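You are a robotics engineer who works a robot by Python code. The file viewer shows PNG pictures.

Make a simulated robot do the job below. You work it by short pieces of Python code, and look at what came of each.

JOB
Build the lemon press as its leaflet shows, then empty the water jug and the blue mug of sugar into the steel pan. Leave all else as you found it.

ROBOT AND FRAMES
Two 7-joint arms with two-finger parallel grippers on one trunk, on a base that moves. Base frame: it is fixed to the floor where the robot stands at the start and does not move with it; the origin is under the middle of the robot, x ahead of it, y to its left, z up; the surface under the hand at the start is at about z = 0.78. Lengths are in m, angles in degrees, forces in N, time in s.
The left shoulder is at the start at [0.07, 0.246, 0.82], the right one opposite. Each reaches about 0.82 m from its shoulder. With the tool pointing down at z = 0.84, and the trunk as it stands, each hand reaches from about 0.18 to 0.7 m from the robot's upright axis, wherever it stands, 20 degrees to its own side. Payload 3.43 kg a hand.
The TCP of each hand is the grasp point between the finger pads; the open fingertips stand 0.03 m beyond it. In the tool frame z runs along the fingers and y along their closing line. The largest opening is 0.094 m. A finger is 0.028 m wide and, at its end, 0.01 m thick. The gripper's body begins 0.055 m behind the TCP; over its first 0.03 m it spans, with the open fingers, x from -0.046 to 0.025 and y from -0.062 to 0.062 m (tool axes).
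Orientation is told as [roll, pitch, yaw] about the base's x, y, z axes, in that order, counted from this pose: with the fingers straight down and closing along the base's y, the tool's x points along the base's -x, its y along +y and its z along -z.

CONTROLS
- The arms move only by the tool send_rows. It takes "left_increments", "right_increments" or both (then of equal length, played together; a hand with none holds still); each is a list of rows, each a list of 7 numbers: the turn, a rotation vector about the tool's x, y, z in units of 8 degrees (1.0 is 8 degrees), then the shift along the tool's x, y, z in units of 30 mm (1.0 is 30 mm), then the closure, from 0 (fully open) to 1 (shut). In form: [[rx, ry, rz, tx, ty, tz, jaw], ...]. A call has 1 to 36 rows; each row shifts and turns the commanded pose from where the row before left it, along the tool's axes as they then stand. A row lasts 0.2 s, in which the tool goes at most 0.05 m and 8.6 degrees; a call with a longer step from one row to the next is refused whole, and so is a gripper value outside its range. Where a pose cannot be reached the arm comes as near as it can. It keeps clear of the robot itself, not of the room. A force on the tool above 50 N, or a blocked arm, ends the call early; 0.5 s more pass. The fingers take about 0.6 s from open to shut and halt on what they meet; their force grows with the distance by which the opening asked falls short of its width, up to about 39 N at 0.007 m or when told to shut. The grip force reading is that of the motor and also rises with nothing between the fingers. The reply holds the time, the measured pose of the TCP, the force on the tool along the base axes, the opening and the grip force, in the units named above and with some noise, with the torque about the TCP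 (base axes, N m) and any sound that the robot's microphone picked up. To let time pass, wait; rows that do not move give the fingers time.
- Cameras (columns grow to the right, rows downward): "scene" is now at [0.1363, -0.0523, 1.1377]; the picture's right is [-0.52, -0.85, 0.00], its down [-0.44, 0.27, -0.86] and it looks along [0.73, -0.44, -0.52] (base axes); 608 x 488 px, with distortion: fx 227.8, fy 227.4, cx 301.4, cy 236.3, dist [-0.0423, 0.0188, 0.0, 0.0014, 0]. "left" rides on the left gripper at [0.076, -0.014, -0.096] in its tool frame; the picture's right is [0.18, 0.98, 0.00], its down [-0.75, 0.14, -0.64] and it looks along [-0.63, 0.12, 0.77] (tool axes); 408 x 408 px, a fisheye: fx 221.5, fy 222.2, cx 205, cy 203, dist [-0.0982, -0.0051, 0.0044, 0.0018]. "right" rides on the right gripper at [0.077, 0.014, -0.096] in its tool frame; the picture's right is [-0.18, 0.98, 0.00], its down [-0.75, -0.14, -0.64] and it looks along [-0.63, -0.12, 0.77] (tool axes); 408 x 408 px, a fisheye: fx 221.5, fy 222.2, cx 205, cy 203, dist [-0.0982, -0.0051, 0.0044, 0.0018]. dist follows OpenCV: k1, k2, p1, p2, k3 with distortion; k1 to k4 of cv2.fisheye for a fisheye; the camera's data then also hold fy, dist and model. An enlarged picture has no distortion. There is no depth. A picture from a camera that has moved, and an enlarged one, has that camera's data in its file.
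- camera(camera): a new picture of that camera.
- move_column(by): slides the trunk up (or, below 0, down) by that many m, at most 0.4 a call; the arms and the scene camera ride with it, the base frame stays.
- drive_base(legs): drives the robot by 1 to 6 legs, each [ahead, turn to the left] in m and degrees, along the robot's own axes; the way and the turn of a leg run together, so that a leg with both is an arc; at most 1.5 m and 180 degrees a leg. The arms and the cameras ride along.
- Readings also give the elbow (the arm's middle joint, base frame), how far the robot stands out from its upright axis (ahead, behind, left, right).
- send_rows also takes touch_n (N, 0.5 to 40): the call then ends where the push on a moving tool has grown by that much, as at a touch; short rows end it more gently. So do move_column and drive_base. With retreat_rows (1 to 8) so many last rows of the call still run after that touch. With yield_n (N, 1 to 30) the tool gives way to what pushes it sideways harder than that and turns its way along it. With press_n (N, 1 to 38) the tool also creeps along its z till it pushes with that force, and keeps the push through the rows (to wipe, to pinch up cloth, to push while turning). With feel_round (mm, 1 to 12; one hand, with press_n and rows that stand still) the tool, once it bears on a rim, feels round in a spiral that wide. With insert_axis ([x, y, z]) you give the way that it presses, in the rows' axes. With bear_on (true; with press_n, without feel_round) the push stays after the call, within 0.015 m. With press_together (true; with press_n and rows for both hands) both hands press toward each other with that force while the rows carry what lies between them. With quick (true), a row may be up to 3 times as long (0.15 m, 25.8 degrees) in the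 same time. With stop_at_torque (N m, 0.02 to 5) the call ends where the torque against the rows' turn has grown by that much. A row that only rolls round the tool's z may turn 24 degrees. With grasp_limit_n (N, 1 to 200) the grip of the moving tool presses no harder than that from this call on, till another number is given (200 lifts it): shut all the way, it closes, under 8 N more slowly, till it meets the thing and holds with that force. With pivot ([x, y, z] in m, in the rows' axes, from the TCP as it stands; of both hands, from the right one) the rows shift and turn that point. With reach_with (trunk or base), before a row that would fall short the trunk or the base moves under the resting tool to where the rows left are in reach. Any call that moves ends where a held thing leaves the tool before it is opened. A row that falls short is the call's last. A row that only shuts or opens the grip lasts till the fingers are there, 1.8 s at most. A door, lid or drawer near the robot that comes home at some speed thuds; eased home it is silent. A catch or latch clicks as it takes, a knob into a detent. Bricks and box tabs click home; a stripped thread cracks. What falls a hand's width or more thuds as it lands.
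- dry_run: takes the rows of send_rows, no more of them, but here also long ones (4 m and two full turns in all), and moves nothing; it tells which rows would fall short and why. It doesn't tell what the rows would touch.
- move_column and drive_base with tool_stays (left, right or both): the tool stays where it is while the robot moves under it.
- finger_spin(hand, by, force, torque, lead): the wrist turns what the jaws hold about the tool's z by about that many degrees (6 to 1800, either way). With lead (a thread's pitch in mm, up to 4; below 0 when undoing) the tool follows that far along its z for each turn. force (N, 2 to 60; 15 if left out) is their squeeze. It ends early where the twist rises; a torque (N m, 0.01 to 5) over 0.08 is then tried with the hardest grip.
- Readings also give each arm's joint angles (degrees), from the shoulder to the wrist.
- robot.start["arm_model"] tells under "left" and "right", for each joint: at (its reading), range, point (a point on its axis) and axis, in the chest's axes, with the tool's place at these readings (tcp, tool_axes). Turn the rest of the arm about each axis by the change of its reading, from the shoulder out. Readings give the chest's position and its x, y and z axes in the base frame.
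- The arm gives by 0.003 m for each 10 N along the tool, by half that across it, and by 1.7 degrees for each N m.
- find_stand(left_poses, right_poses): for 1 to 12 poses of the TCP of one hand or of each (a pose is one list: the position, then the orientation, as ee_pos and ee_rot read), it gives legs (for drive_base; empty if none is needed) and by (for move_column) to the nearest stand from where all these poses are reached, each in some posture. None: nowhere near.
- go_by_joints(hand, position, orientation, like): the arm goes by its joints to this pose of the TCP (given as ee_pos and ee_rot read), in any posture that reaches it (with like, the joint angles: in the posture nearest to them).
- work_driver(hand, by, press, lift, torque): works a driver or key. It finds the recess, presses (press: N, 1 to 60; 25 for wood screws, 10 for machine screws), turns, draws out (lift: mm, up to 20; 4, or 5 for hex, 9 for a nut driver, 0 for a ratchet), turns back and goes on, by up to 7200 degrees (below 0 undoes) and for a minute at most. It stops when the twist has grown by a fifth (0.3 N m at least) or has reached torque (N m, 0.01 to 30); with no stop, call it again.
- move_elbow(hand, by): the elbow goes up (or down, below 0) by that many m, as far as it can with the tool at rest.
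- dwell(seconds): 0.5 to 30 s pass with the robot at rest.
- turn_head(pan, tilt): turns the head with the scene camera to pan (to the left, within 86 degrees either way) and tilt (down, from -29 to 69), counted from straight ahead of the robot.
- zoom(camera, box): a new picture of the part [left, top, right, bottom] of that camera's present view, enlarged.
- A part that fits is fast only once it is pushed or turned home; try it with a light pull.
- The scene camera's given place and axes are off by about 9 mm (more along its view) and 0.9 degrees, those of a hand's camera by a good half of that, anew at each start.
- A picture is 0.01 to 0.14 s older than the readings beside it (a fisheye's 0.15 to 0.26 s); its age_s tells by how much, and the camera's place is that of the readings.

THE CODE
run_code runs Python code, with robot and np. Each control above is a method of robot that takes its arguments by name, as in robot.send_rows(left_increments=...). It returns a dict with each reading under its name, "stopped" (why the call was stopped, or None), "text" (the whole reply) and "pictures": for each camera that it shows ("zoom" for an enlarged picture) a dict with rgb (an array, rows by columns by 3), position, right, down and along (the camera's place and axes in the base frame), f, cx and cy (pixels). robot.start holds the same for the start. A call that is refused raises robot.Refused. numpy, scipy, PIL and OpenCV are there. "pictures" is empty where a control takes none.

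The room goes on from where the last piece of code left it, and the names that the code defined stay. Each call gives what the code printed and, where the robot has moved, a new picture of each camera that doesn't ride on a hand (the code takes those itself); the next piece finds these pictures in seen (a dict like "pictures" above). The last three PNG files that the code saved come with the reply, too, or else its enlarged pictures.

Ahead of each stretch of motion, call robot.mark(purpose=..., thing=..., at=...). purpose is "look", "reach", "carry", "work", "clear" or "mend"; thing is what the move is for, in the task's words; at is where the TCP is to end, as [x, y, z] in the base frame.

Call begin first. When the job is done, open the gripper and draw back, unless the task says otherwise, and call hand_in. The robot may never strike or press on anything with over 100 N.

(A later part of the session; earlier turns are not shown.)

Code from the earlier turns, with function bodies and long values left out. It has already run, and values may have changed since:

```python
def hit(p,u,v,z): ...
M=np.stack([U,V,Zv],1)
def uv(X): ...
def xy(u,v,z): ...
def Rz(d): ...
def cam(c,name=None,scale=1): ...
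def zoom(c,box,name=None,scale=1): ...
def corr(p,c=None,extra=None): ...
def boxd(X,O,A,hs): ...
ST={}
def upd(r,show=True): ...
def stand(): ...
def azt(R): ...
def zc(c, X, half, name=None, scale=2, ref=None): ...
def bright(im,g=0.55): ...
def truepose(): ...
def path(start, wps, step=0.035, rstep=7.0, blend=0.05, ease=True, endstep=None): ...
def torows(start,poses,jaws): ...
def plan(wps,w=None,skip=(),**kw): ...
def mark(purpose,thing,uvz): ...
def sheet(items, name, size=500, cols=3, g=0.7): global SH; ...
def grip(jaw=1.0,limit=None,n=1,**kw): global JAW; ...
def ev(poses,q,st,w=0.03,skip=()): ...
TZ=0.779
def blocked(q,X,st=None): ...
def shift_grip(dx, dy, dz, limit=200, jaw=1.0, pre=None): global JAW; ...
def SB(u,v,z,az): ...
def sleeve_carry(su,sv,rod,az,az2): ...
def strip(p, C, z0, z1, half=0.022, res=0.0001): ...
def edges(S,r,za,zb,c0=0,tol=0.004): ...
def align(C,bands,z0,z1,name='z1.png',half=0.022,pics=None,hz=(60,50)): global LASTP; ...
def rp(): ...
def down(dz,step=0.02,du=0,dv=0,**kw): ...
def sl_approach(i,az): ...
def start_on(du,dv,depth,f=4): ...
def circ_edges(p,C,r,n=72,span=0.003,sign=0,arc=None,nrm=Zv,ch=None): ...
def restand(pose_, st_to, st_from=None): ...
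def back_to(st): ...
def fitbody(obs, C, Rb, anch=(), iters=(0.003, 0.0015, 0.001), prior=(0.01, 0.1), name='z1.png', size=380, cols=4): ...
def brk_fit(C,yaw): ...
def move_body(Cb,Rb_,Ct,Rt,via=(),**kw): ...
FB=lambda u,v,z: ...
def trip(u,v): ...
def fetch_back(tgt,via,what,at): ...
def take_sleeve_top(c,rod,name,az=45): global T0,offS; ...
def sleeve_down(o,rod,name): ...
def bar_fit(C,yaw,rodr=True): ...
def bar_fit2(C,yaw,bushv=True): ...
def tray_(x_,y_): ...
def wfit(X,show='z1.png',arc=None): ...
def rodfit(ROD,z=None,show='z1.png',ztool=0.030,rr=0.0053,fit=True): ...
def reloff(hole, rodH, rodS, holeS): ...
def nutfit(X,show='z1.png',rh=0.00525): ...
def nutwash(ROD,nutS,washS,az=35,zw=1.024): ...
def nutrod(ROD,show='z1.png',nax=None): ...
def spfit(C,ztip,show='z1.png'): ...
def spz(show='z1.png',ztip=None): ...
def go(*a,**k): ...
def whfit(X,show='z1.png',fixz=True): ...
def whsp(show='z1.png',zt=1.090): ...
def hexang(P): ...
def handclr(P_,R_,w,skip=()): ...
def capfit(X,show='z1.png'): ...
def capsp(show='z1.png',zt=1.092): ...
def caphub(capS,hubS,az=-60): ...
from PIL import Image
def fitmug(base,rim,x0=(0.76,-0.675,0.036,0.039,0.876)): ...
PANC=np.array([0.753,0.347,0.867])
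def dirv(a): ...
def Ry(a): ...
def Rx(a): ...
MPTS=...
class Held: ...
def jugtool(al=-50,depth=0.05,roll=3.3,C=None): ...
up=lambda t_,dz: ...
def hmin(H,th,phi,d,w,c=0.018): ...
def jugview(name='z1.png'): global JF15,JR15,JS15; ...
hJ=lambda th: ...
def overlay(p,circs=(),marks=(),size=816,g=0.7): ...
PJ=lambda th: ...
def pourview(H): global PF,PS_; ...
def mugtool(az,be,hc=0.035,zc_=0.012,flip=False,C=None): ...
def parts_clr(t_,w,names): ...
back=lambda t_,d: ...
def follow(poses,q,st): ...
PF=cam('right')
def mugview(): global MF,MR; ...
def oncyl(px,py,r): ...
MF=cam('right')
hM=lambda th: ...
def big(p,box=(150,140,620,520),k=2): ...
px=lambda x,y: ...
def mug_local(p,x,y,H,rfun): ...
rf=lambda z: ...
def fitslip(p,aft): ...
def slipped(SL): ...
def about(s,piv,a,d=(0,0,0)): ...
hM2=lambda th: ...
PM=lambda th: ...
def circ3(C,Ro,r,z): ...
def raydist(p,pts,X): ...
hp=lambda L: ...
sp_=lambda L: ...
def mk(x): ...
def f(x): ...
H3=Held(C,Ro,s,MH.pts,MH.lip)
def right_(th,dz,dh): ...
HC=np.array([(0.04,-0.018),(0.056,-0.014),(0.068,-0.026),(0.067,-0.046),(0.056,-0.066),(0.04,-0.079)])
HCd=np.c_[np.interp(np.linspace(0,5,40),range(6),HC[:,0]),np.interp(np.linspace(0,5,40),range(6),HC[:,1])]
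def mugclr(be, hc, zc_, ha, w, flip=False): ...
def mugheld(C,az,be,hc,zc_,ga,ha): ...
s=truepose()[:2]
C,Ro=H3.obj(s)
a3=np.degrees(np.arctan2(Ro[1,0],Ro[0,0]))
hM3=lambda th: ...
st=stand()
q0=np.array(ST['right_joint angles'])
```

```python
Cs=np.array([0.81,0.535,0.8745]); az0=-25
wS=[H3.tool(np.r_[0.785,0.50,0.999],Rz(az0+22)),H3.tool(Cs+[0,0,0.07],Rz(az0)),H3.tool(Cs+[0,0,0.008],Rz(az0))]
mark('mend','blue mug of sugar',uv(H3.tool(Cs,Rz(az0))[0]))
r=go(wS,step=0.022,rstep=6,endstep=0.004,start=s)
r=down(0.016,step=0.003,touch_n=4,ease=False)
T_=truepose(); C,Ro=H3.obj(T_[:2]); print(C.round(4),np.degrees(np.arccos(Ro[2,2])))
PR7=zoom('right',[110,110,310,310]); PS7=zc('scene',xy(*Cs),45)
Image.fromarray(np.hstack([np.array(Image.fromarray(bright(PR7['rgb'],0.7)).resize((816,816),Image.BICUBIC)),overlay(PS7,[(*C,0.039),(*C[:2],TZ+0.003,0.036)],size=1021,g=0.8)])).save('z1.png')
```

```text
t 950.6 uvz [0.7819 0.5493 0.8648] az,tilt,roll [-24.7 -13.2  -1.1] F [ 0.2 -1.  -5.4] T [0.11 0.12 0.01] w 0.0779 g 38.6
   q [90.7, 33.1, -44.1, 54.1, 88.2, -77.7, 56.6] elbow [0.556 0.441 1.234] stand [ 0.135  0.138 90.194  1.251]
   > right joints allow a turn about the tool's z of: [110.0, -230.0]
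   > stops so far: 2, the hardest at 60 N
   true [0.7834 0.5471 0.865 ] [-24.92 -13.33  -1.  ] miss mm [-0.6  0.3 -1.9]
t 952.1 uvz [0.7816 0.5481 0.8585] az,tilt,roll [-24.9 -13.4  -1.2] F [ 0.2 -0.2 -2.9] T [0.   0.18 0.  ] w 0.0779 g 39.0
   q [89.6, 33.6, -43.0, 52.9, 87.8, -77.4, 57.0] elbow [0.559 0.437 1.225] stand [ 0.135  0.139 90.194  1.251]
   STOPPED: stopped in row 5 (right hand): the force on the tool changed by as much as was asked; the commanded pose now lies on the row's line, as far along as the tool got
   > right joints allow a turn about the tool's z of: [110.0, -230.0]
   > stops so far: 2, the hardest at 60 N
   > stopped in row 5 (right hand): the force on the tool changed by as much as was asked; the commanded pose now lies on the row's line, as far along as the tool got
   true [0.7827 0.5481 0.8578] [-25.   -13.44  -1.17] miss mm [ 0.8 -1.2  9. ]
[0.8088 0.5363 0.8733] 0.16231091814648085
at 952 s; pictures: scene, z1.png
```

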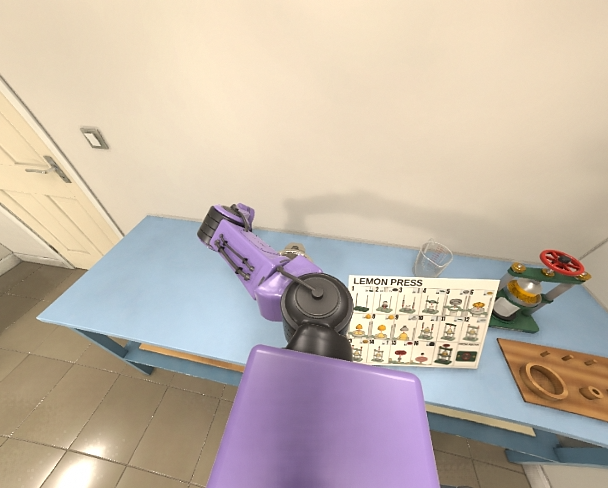

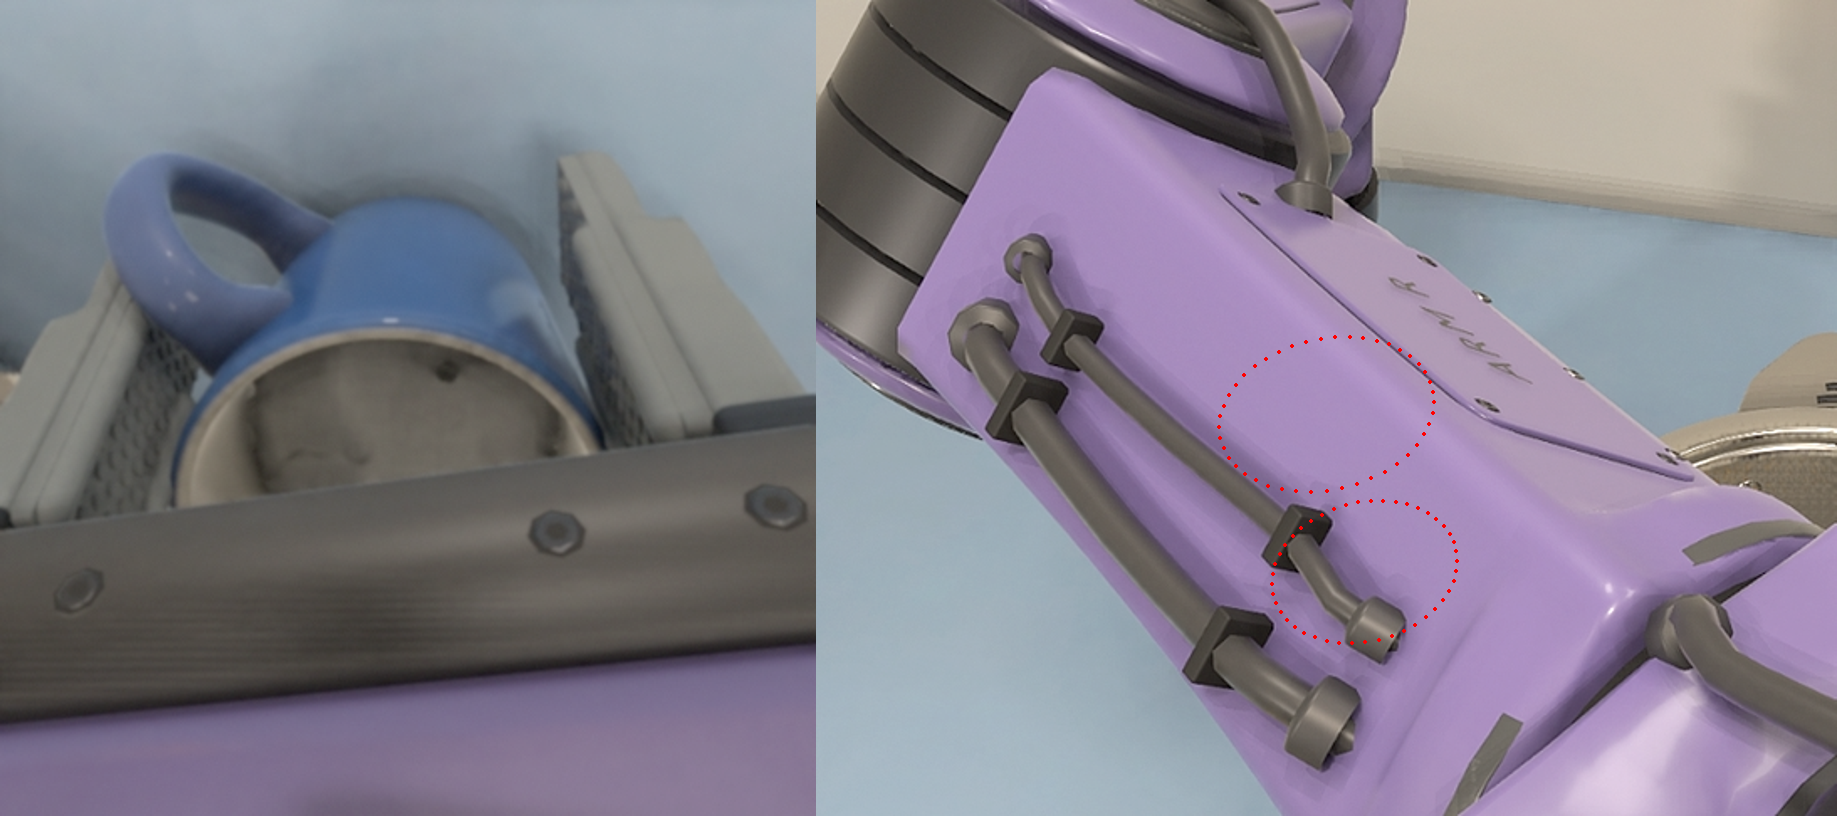

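```python
r=grip(0.0)
PR8=zoom('right',[100,90,320,310]); sheet([(PR8,(C[0]-0.01,C[1],0.86),0.05,[(*C,0.0378)])],'z1.png',size=900,cols=1)
def tool_mugclr(t_,Cm,hdir,w):
    P_=uv(t_[0]); R_=M.T@t_[1]
    Hp=(np.c_[np.outer(HCd[:,0],dirv(hdir)[:2]),HCd[:,1]]+Cm-P_)@R_; Rp=(circ3(Cm,np.eye(3),0.041,0)-P_)@R_
    bx=lambda X,lo,hi: boxd(X,(np.array(lo)+hi)/2,np.eye(3),(np.array(hi)-lo)/2)
    body=lambda X: np.minimum(bx(X,(-0.025,-0.062,-0.115),(0.025,0.062,-0.055)),bx(X,(-0.046,-0.03,-0.1),(-0.025,0.03,-0.06)))
    fing=lambda X: np.minimum(bx(X,(-0.014,w/2,-0.055),(0.014,w/2+0.015,0.03)),bx(X,(-0.014,-w/2-0.015,-0.055),(0.014,-w/2,0.03)))
    return np.round([body(Rp).min(),body(Hp).min()-0.0075,fing(Hp).min()-0.0075],4)
```

```text
t 953.8 uvz [0.7822 0.5473 0.8581] az,tilt,roll [-24.8 -13.4  -1.2] F [-0.6  0.3  0.2] T [-0.04 -0.03 -0.04] w 0.0938 g 0.0
   q [89.4, 33.8, -42.9, 52.6, 87.8, -77.4, 57.0] elbow [0.558 0.438 1.226] stand [ 0.135  0.138 90.194  1.252]
   > right joints allow a turn about the tool's z of: [110.0, -230.0]
   > stops so far: 2, the hardest at 60 N
at 954 s; pictures: scene, z1.png
```

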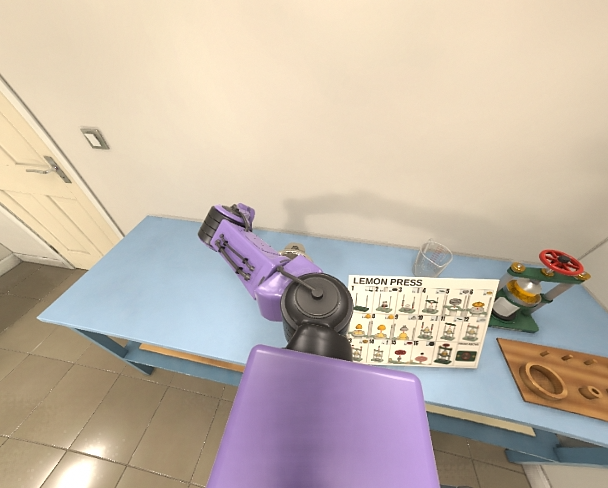

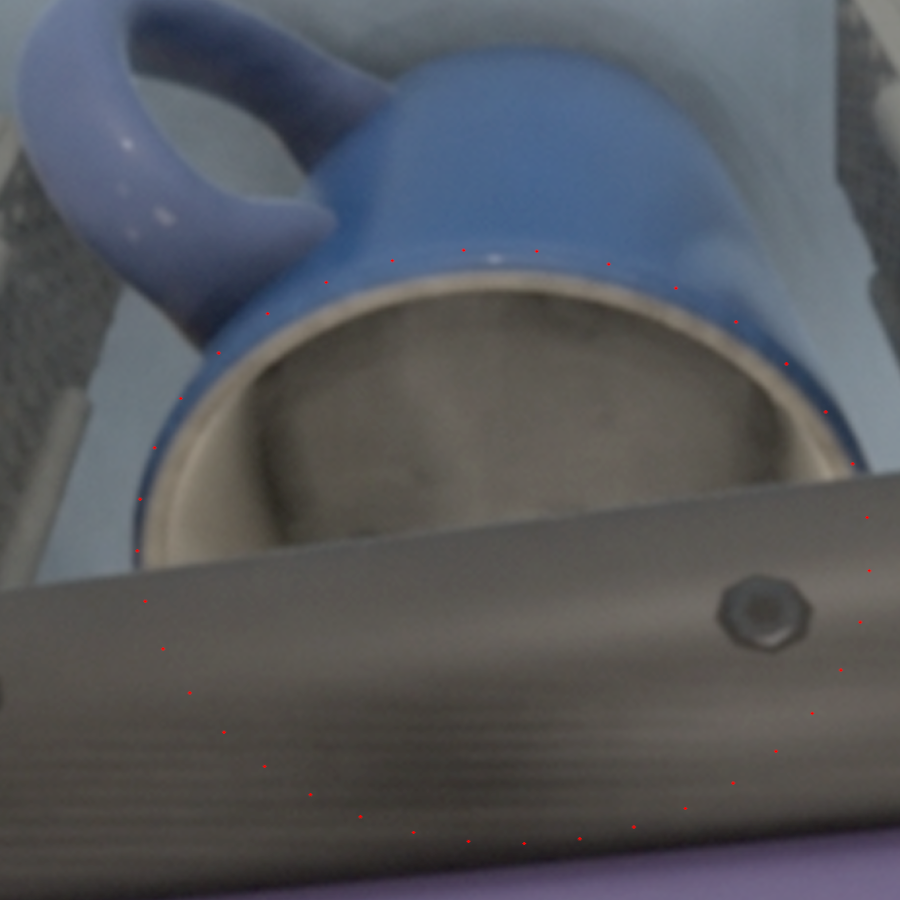

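```python
CM=np.r_[C[:2]+0.001*dirv(-25)[:2],0.874]; s=truepose()[:2]
t4=mugtool(-22,45,0.048,0.02,C=CM); t4b=back(t4,0.012)
ps=path(s,[t4b],step=0.02,rstep=6.5); print(np.min([tool_mugclr(t_,CM,-175,0.0936) for t_ in ps],0), tool_mugclr(t4,CM,-175,0.082))
plan([t4b],w=0.094,skip=('mug',),step=0.02,rstep=6.5)
mark('mend','blue mug of sugar',uv(t4[0]))
r=go([t4b],step=0.02,rstep=6.5,start=s,hold=2); print(ST['right_mean force'])
def mugcheck(CM,hd):
    global MF
    MF=cam('right'); mk=[CM+np.r_[a*dirv(hd)[:2],b_] for a,b_ in HC]
    im=Image.fromarray(overlay(MF,[(*CM,0.0385),(*CM[:2],TZ+0.003,0.036)],mk,size=1632)).crop((250,230,1400,1130)); im.save('z1.png')
mugcheck(CM,-175)
```

```text
[0.0241 0.0202 0.0114] [0.0121 0.0082 0.0064]
sim n 12 err 0.000 q [ 67.  -4. -73.  69.  70. -44.  83.] elbow [0.388 0.473 1.131] [('fing-pan', 0.037, 5), ('body-pan', 0.054, 0), ('cam-table', 0.054, 11), ('body-table', 0.091, 11)]
dry: every row is in reach
t 956.7 uvz [0.7863 0.5481 0.8483] az,tilt,roll [-22.   44.8   0. ] F [-0.3  0.6 -1. ] T [-0.02 -0.02  0.03] w 0.0938 g 0.0
   q [68.2, -3.8, -71.6, 68.5, 68.0, -44.1, 84.1] elbow [0.389 0.474 1.134] stand [ 0.135  0.138 90.194  1.252]
   > right joints allow a turn about the tool's z of: [90.0, -320.0]
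   > stops so far: 2, the hardest at 60 N
   true [0.786  0.5466 0.8476] [-21.98  44.78   0.01] miss mm [-2.8  2.2 -1. ]
[0.09, -0.14, -0.11]
at 957 s; pictures: scene, z1.png
```

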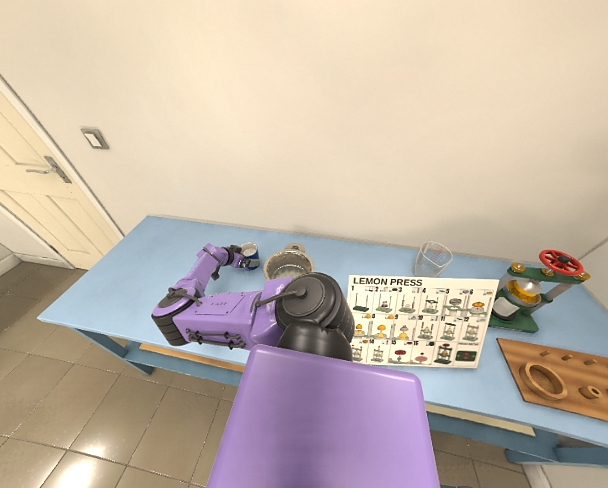

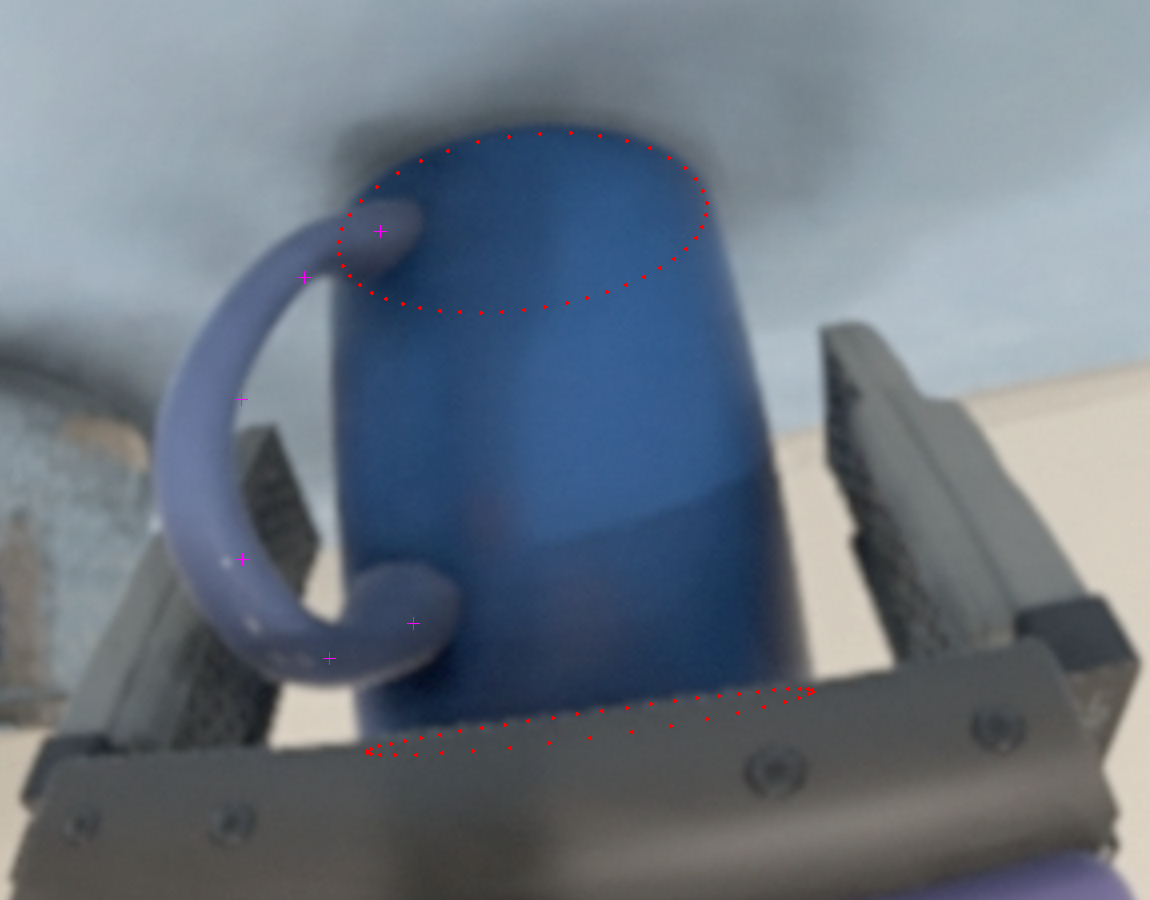

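```python
CM=CM+np.r_[0.0007*dirv(-112)[:2],0]-np.r_[0.0005*dirv(-22)[:2],0]
t4=mugtool(-20,45,0.048,0.0195,C=CM)
r=go([t4],step=0.005,ease=False,touch_n=3)
mugcheck(CM,-174)
PS8_=zc('scene',xy(0.79,0.545,0.85),24); Image.fromarray(bright(PS8_['rgb'],0.75)).resize((1216,972),Image.BICUBIC).save('z2.png')
```

```text
t 957.9 uvz [0.7975 0.541  0.84  ] az,tilt,roll [-19.9  44.9  -0.1] F [-0.3 -0.4  0.1] T [-0.01 -0.03  0.  ] w 0.0938 g 0.0
   q [66.2, -2.6, -72.2, 68.1, 70.8, -41.7, 79.8] elbow [0.394 0.469 1.126] stand [ 0.134  0.137 90.194  1.251]
   > right joints allow a turn about the tool's z of: [90.0, -320.0]
   > stops so far: 2, the hardest at 60 N
   true [0.7979 0.5388 0.8408] [-20.04  44.89  -0.05] miss mm [ 1.8 -1.4  1. ]
at 958 s; pictures: scene, z1.png, z2.png
```

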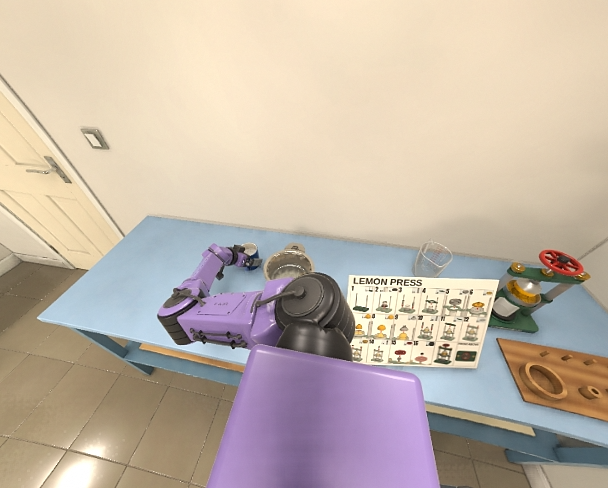

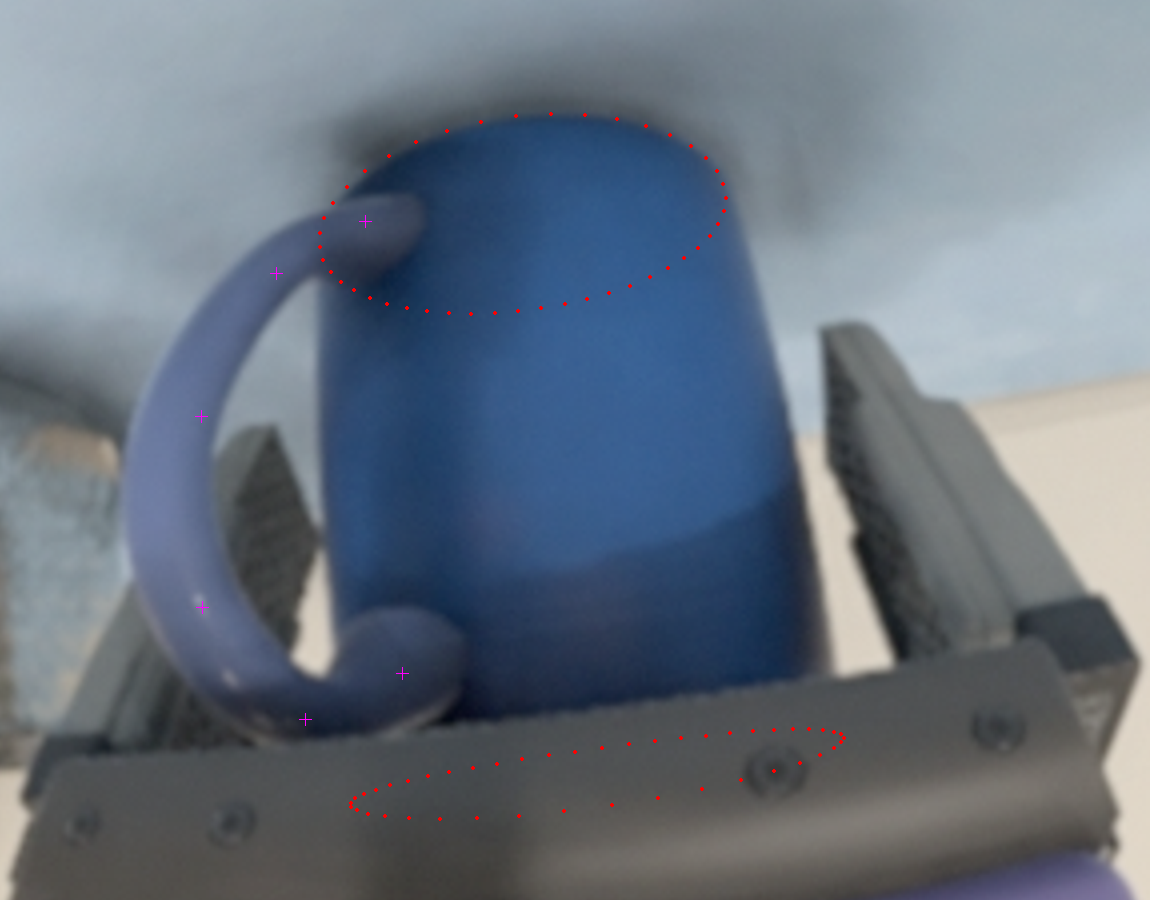

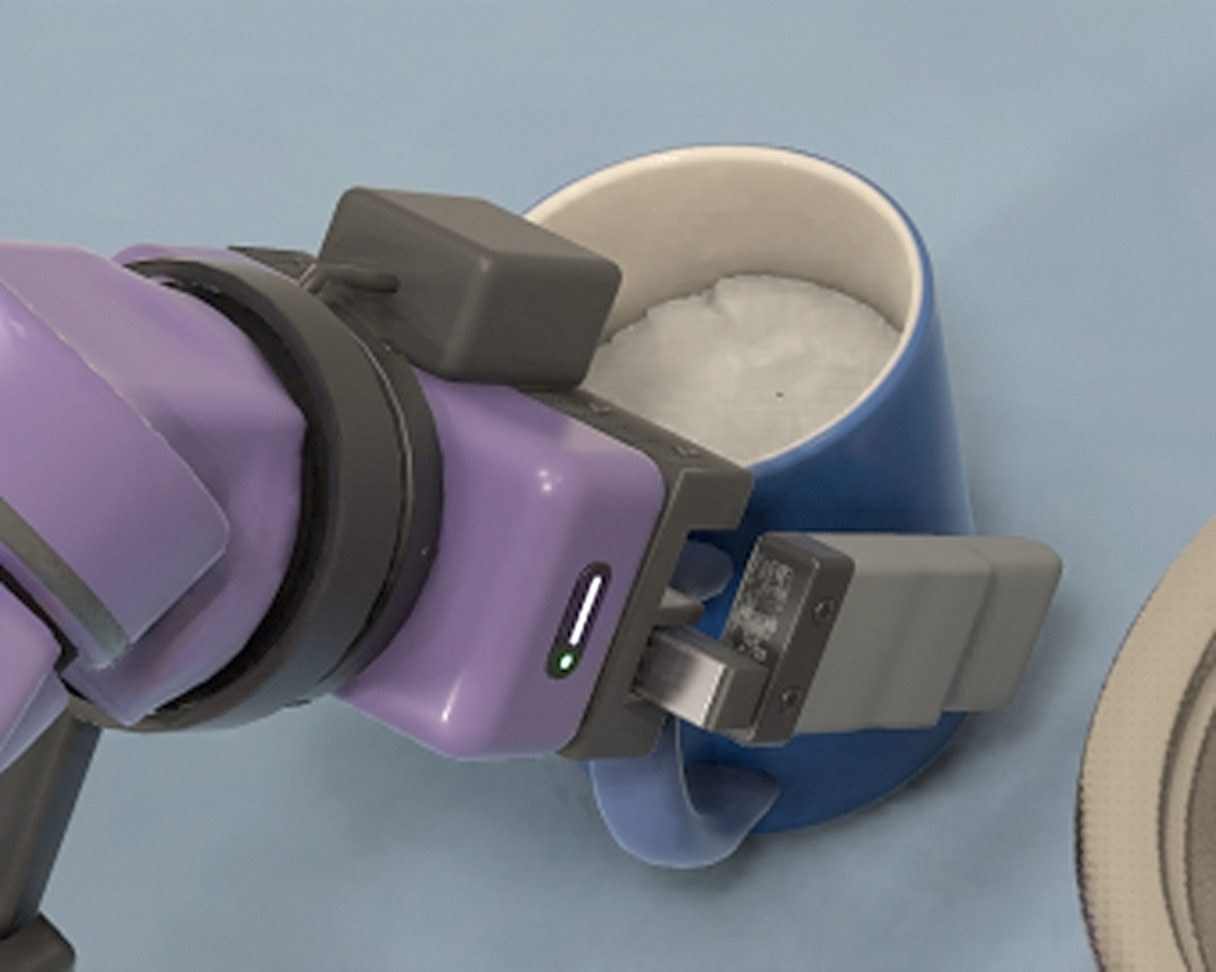

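```python
r=grip(1.0); assert ST['right_grip_force']>30
MG1=truepose()[:2]; MFa=cam('right'); az1=azt(MG1[1])[0]; print(uv(MG1[0]).round(4),azt(MG1[1]).round(2))
yy=(M.T@MG1[1])[:,1]; CM1=CM-yy*((CM-uv(MG1[0]))@yy); CM1[2]=0.874; print(CM1.round(4))
pts=np.vstack([MPTS,np.c_[np.outer(HC[:,0]+0.01,dirv(-154-70)[:2]),HC[:,1]]])
H4=Held(CM1,Rz(az1+70),MG1,pts,(0.038,0,0)); print(H4.p.round(4))
print([(th,round(float(hmin(H4,th,58,0.012,0.082,c=0.015)),3)) for th in range(50,145,10)])
PM=lambda th: H4.pour(th,58,0.012,hM3(th))
wA=[up(MG1,0.075),(up(MG1,0.13)[0]+xy(-0.02,-0.06,0),MG1[1]),PM(28),PM(40),PM(50),PM(58)]
ps=path(MG1,wA,step=0.025,rstep=5); rest=[PM(th) for th in range(68,139,10)]
print(len(ps),ev(ps+rest,np.array(ST['right_joint angles']),stand(),0.082,('mug',)),H4.clr(ps+rest,('mug','table')))
print(robot.dry_run(right_increments=torows(MG1,ps+rest,[1.0]*(len(ps)+len(rest))))['text'])
```

```text
t 958.8 uvz [0.7976 0.5412 0.84  ] az,tilt,roll [-20.   44.9  -0.2] F [-0.1  0.1 -0.4] T [-0.04 -0.01  0.02] w 0.0811 g 39.5
   q [66.2, -2.6, -72.2, 68.0, 70.7, -41.8, 79.8] elbow [0.394 0.469 1.126] stand [ 0.134  0.137 90.194  1.251]
   > right joints allow a turn about the tool's z of: [90.0, -320.0]
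   > stops so far: 2, the hardest at 60 N
[0.7981 0.5389 0.8407] [-20.01  44.9   -0.15]
[0.8089 0.535  0.874 ]
[-0.004   0.0107 -0.0333]
[(50, 0.078), (60, 0.063), (70, 0.048), (80, 0.042), (90, 0.033), (100, 0.03), (110, 0.033), (120, 0.045), (130, 0.054), (140, 0.063)]
22 ('err 0.000 q6min 26 lim (9, 2) clr 0.022 fing-pan sw -89..-72', array([  63.3   ,    5.549 ,  -60.6821,   64.8038,   36.267 , -120.0762,   26.5262])) [('pan', (0.022, 19)), ('leaflet', (0.13, 20)), ('leafstand', (0.157, 22)), ('back', (0.173, 0))]
every row is in reach
at 959 s; pictures: scene
```

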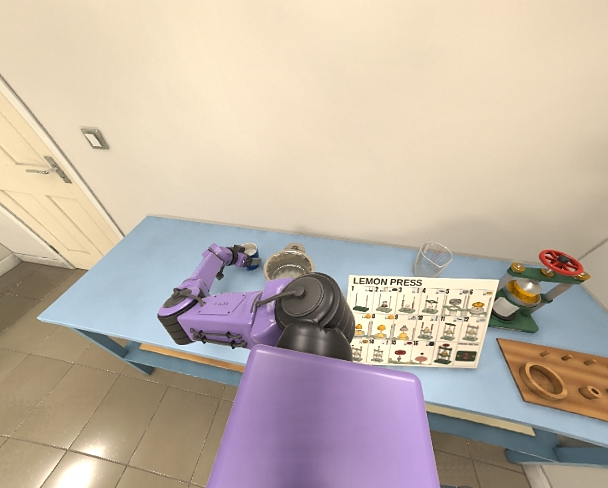

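```python
mark('work','blue mug of sugar',uv(PM(58)[0]))
r=go(wA,step=0.025,rstep=5,endstep=0.005,start=MG1,hold=3); print(ST['right_mean force'])
pourview(H4); Image.fromarray(np.hstack([big(MFa),big(PF)])).save('z1.png')
```

```text
t 964.5 uvz [0.7104 0.3015 0.9559] az,tilt,roll [  2.3  26.6 -53. ] F [ 0.4  0.3 -4.9] T [ 0.12 -0.03 -0.02] w 0.081 g 39.0
   q [82.6, -12.0, -64.3, 111.5, 60.6, -55.4, 25.7] elbow [0.347 0.495 1.202] stand [ 0.135  0.138 90.194  1.251]
   > right joints allow a turn about the tool's z of: [150.0, -300.0]
   > stops so far: 2, the hardest at 60 N
   true [0.7117 0.3003 0.9557] [  2.2   26.6  -53.13] miss mm [ 0.8  0.6 -1.3]
[0.04, 0.03, -4.89]
lip-pan [-0.005 -0.01   0.071] tilt 57.9
at 965 s; pictures: scene, z2.png, z1.png
```

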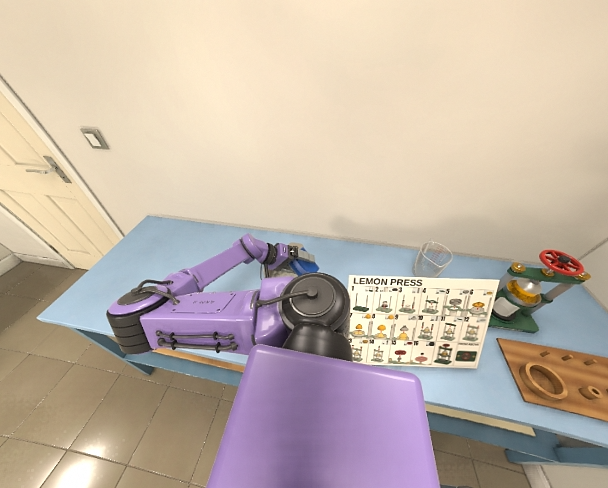

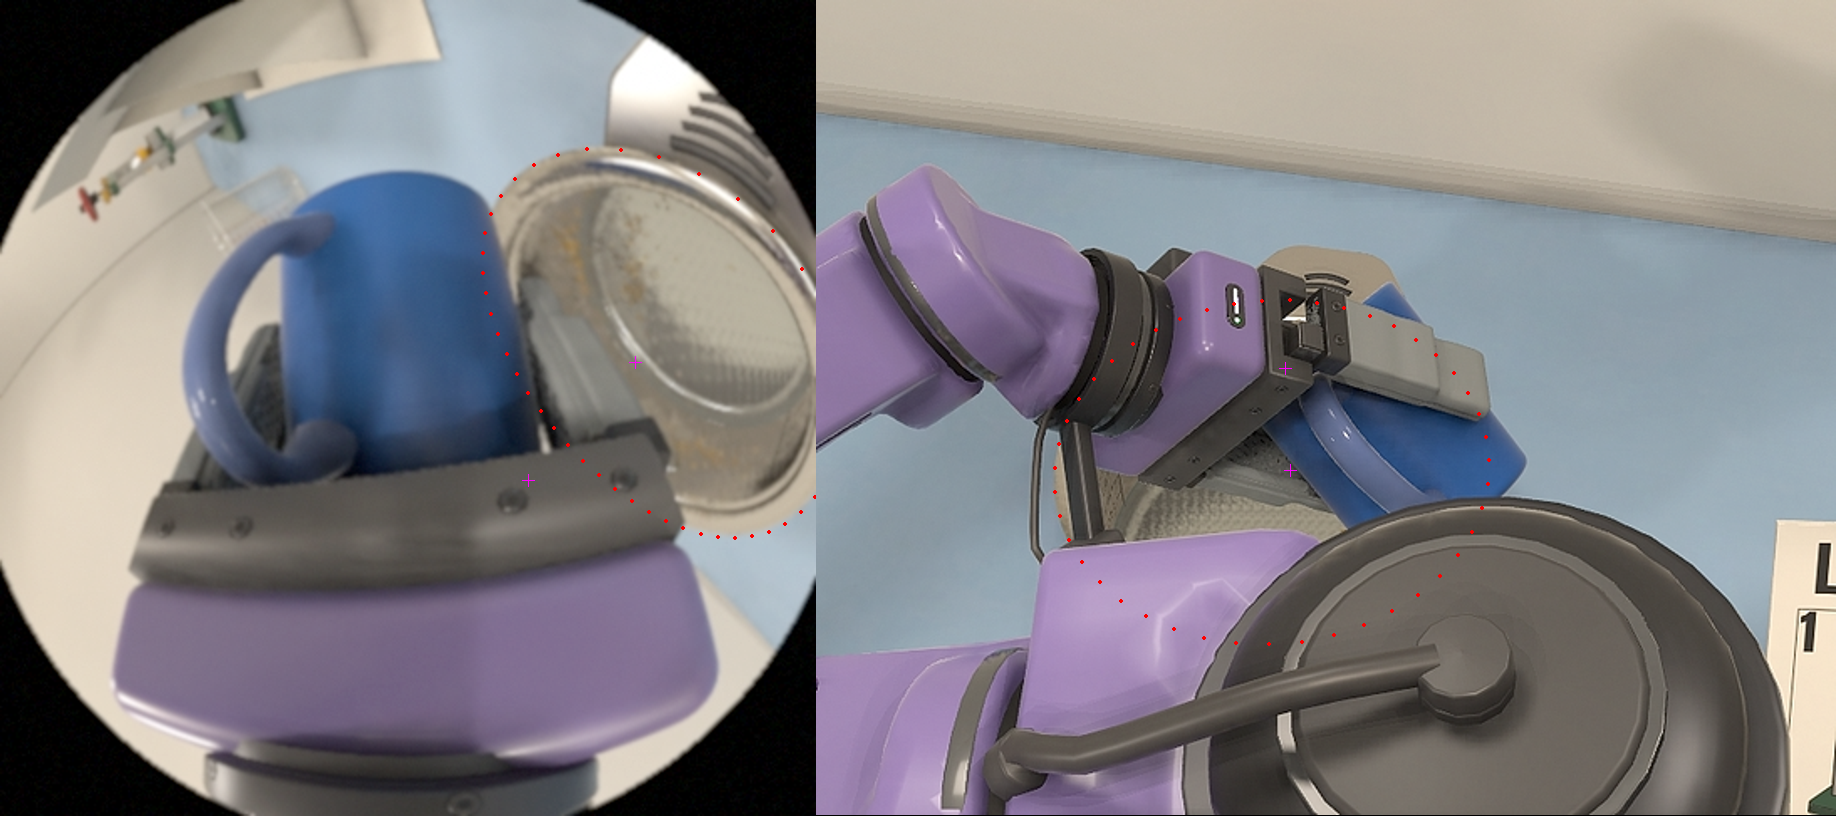

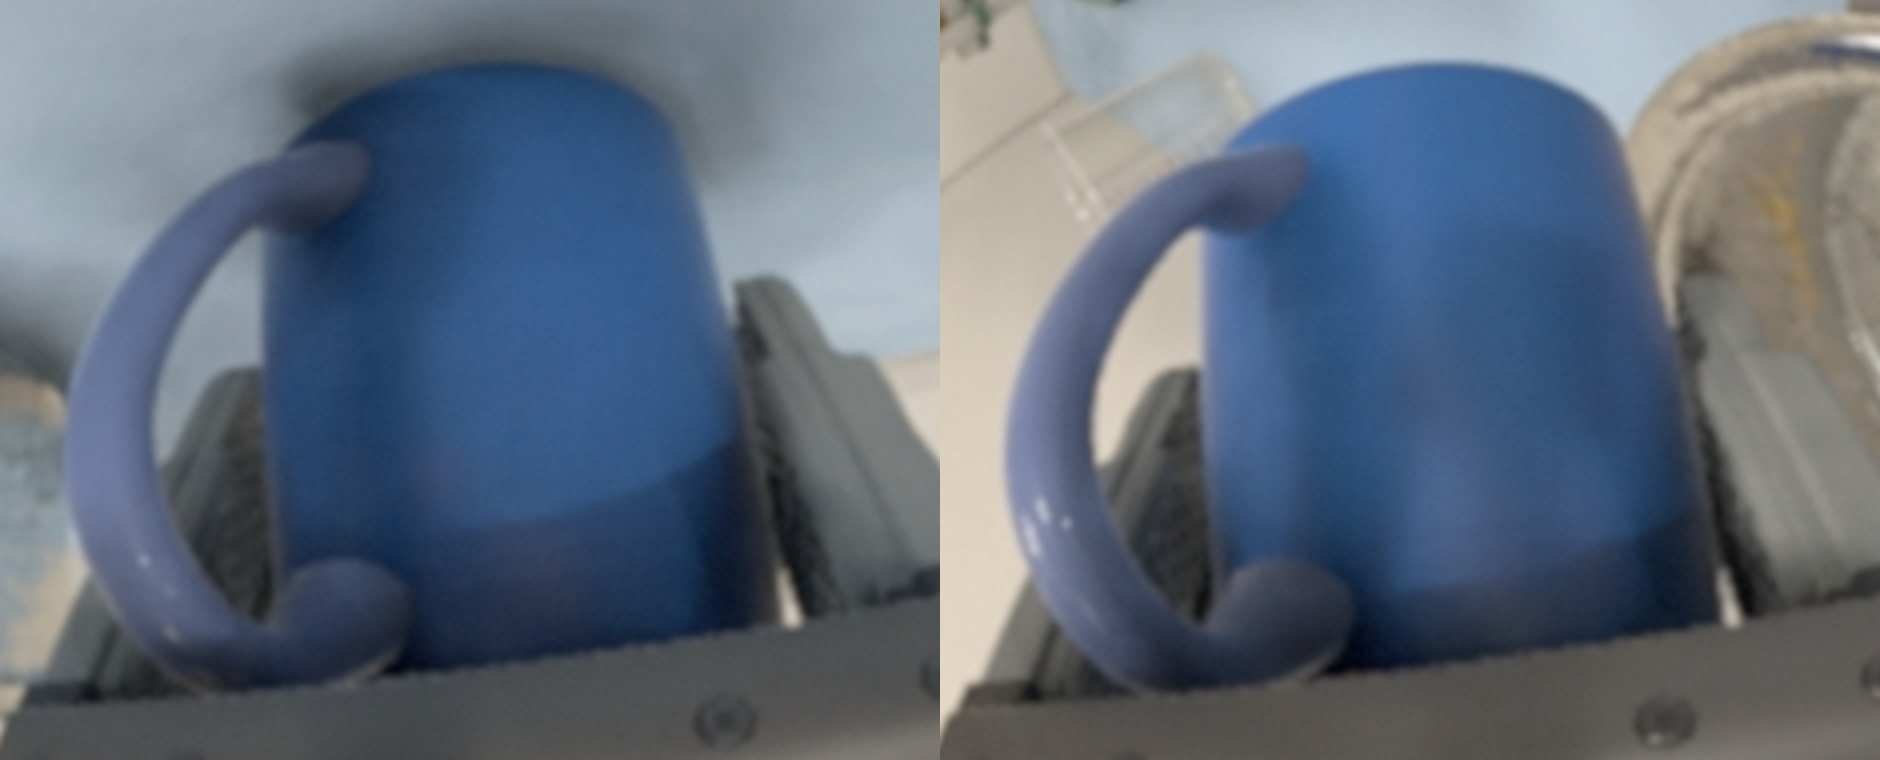

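```python
s=truepose()[:2]
ths=np.r_[59.5,62,65,68,71,np.arange(73.5,103,2),104]; ps=[PM(t_) for t_ in ths]+[PM(104)]*2
mark('work','blue mug of sugar',uv(PM(138)[0]))
r=robot.send_rows(right_increments=torows(s,ps,[1.0]*len(ps))); upd(r); print(ST['right_mean force'])
pourview(H4); Image.fromarray(np.hstack([big(MFa),big(PF)])).save('z1.png')
```

```text
t 970.3 uvz [0.7251 0.3253 0.9552] az,tilt,roll [ 91.2 -86.1 -65.4] F [ 0.  -0.4 -5.3] T [ 0.1  -0.01 -0.01] w 0.081 g 39.3
   q [70.4, 0.1, -62.1, 79.5, 45.4, -97.0, 34.6] elbow [0.406 0.475 1.14 ] stand [ 0.135  0.138 90.194  1.251]
   > right joints allow a turn about the tool's z of: [150.0, -300.0]
   > stops so far: 2, the hardest at 60 N
[0.31, 0.35, -4.23]
lip-pan [-0.007 -0.011  0.04 ] tilt 104.0
at 971 s; pictures: scene, z2.png, z1.png
```

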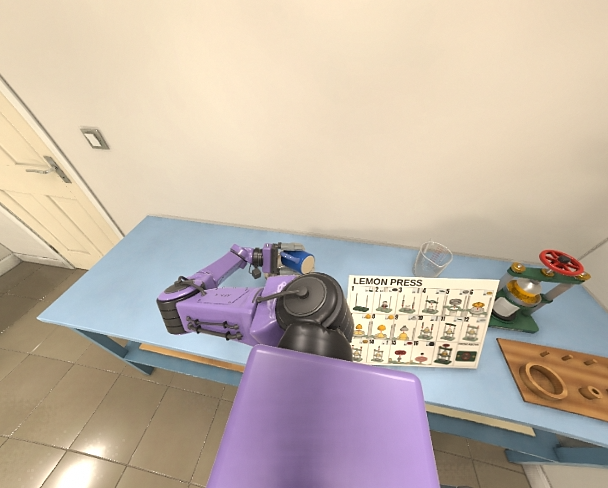

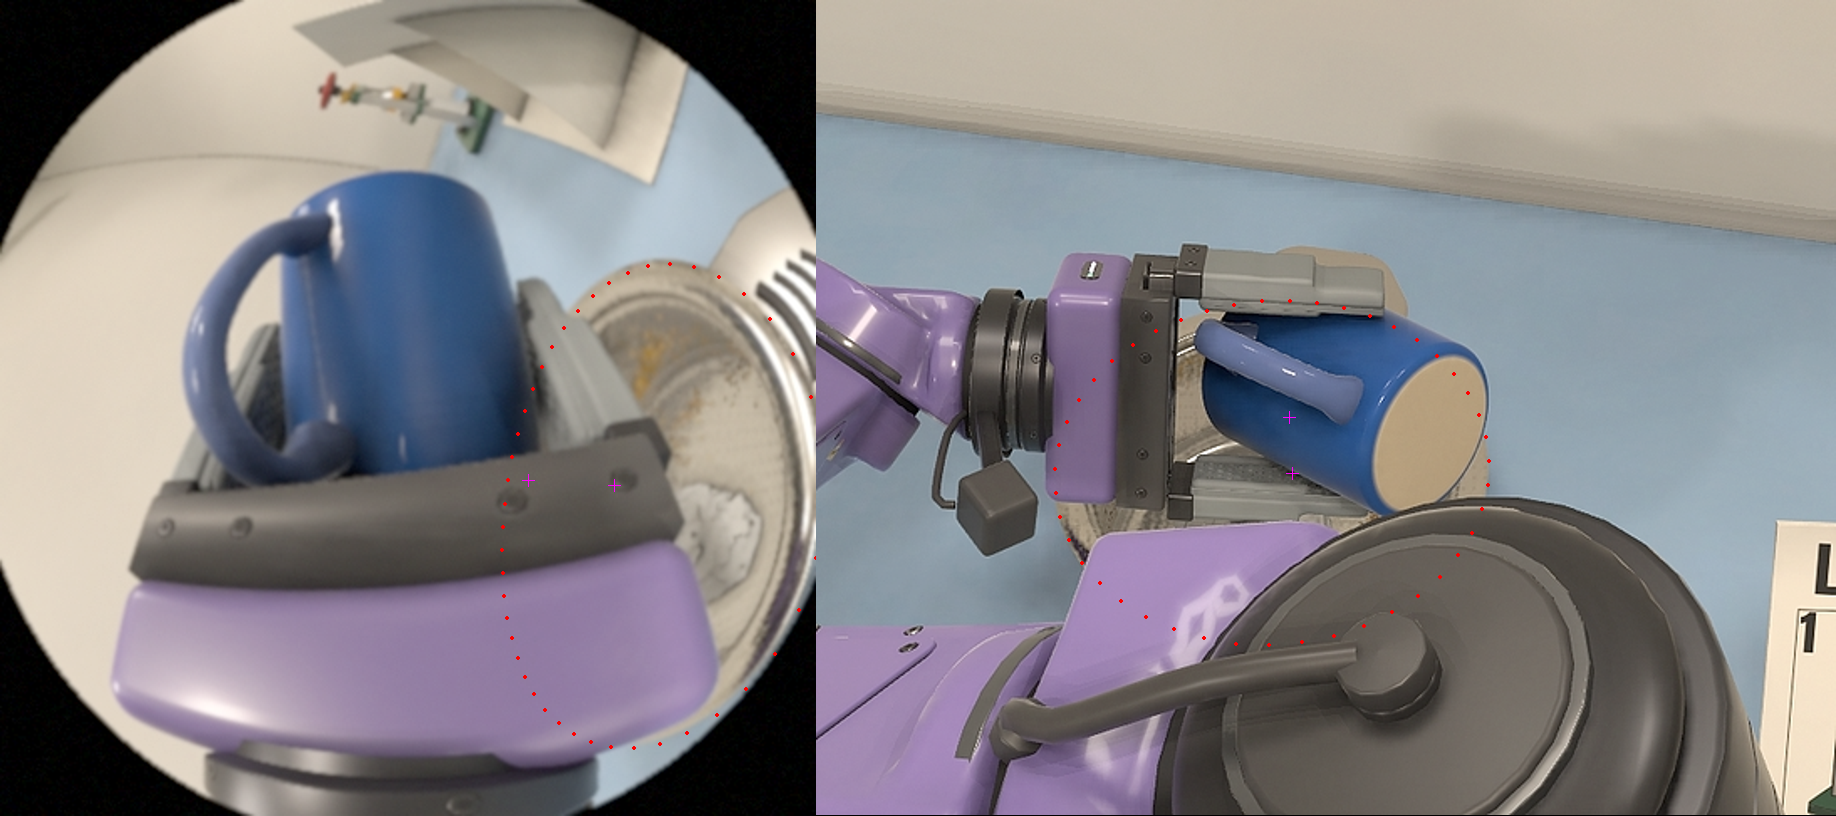

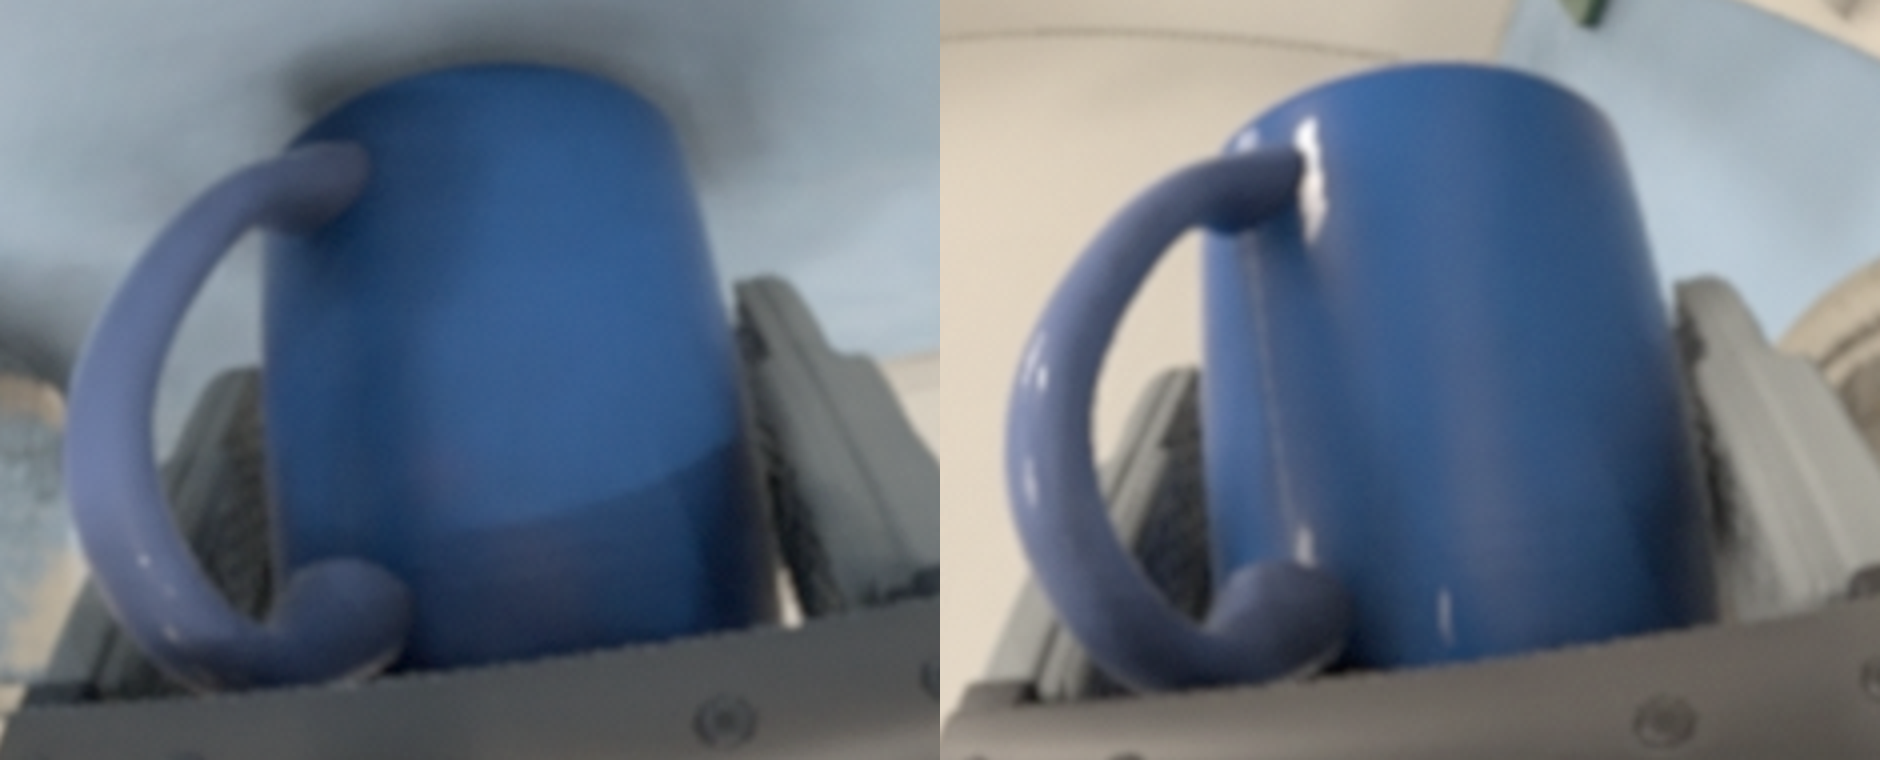

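```python
print((uv(hit(corr(PF),710/2,530/2,0.805))-PANC).round(3))
s=truepose()[:2]
ths=np.r_[105,np.arange(106.6,128,1.7),129.5,132,134.5,137,139,140.3,141]; ps=[PM(t_) for t_ in ths]+[PM(141)]*8
print(ev(ps[::2],np.array(ST['right_joint angles']),stand(),0.081,('mug',)))
t_=robot.dry_run(right_increments=torows(s,ps,[1.0]*len(ps)))['text']; print(t_); assert 'every row' in t_
r=robot.send_rows(right_increments=torows(s,ps,[1.0]*len(ps))); upd(r); print(ST['right_mean force'])
pourview(H4)
```

```text
[-0.005  0.012 -0.062]
('err 0.000 q6min 98 lim (24, 2) clr 0.022 body-pan sw -85..-83', array([  62.5376,    5.5388,  -60.5955,   64.2937,   35.2453, -121.0485,   25.0886]))
every row is in reach
t 981.1 uvz [0.7429 0.3543 0.9909] az,tilt,roll [ 123.  -114.7  -36.2] F [ 0.4 -0.3 -3.1] T [0.05 0.03 0.03] w 0.081 g 39.4
   q [62.5, 5.2, -60.9, 64.5, 35.6, -121.1, 25.0] elbow [0.431 0.455 1.108] stand [ 0.134  0.139 90.194  1.252]
   > right joints allow a turn about the tool's z of: [160.0, -260.0]
   > stops so far: 2, the hardest at 60 N
[-0.13, -0.08, -2.72]
lip-pan [-0.007 -0.008  0.071] tilt 140.9
at 981 s; pictures: scene, z2.png
```

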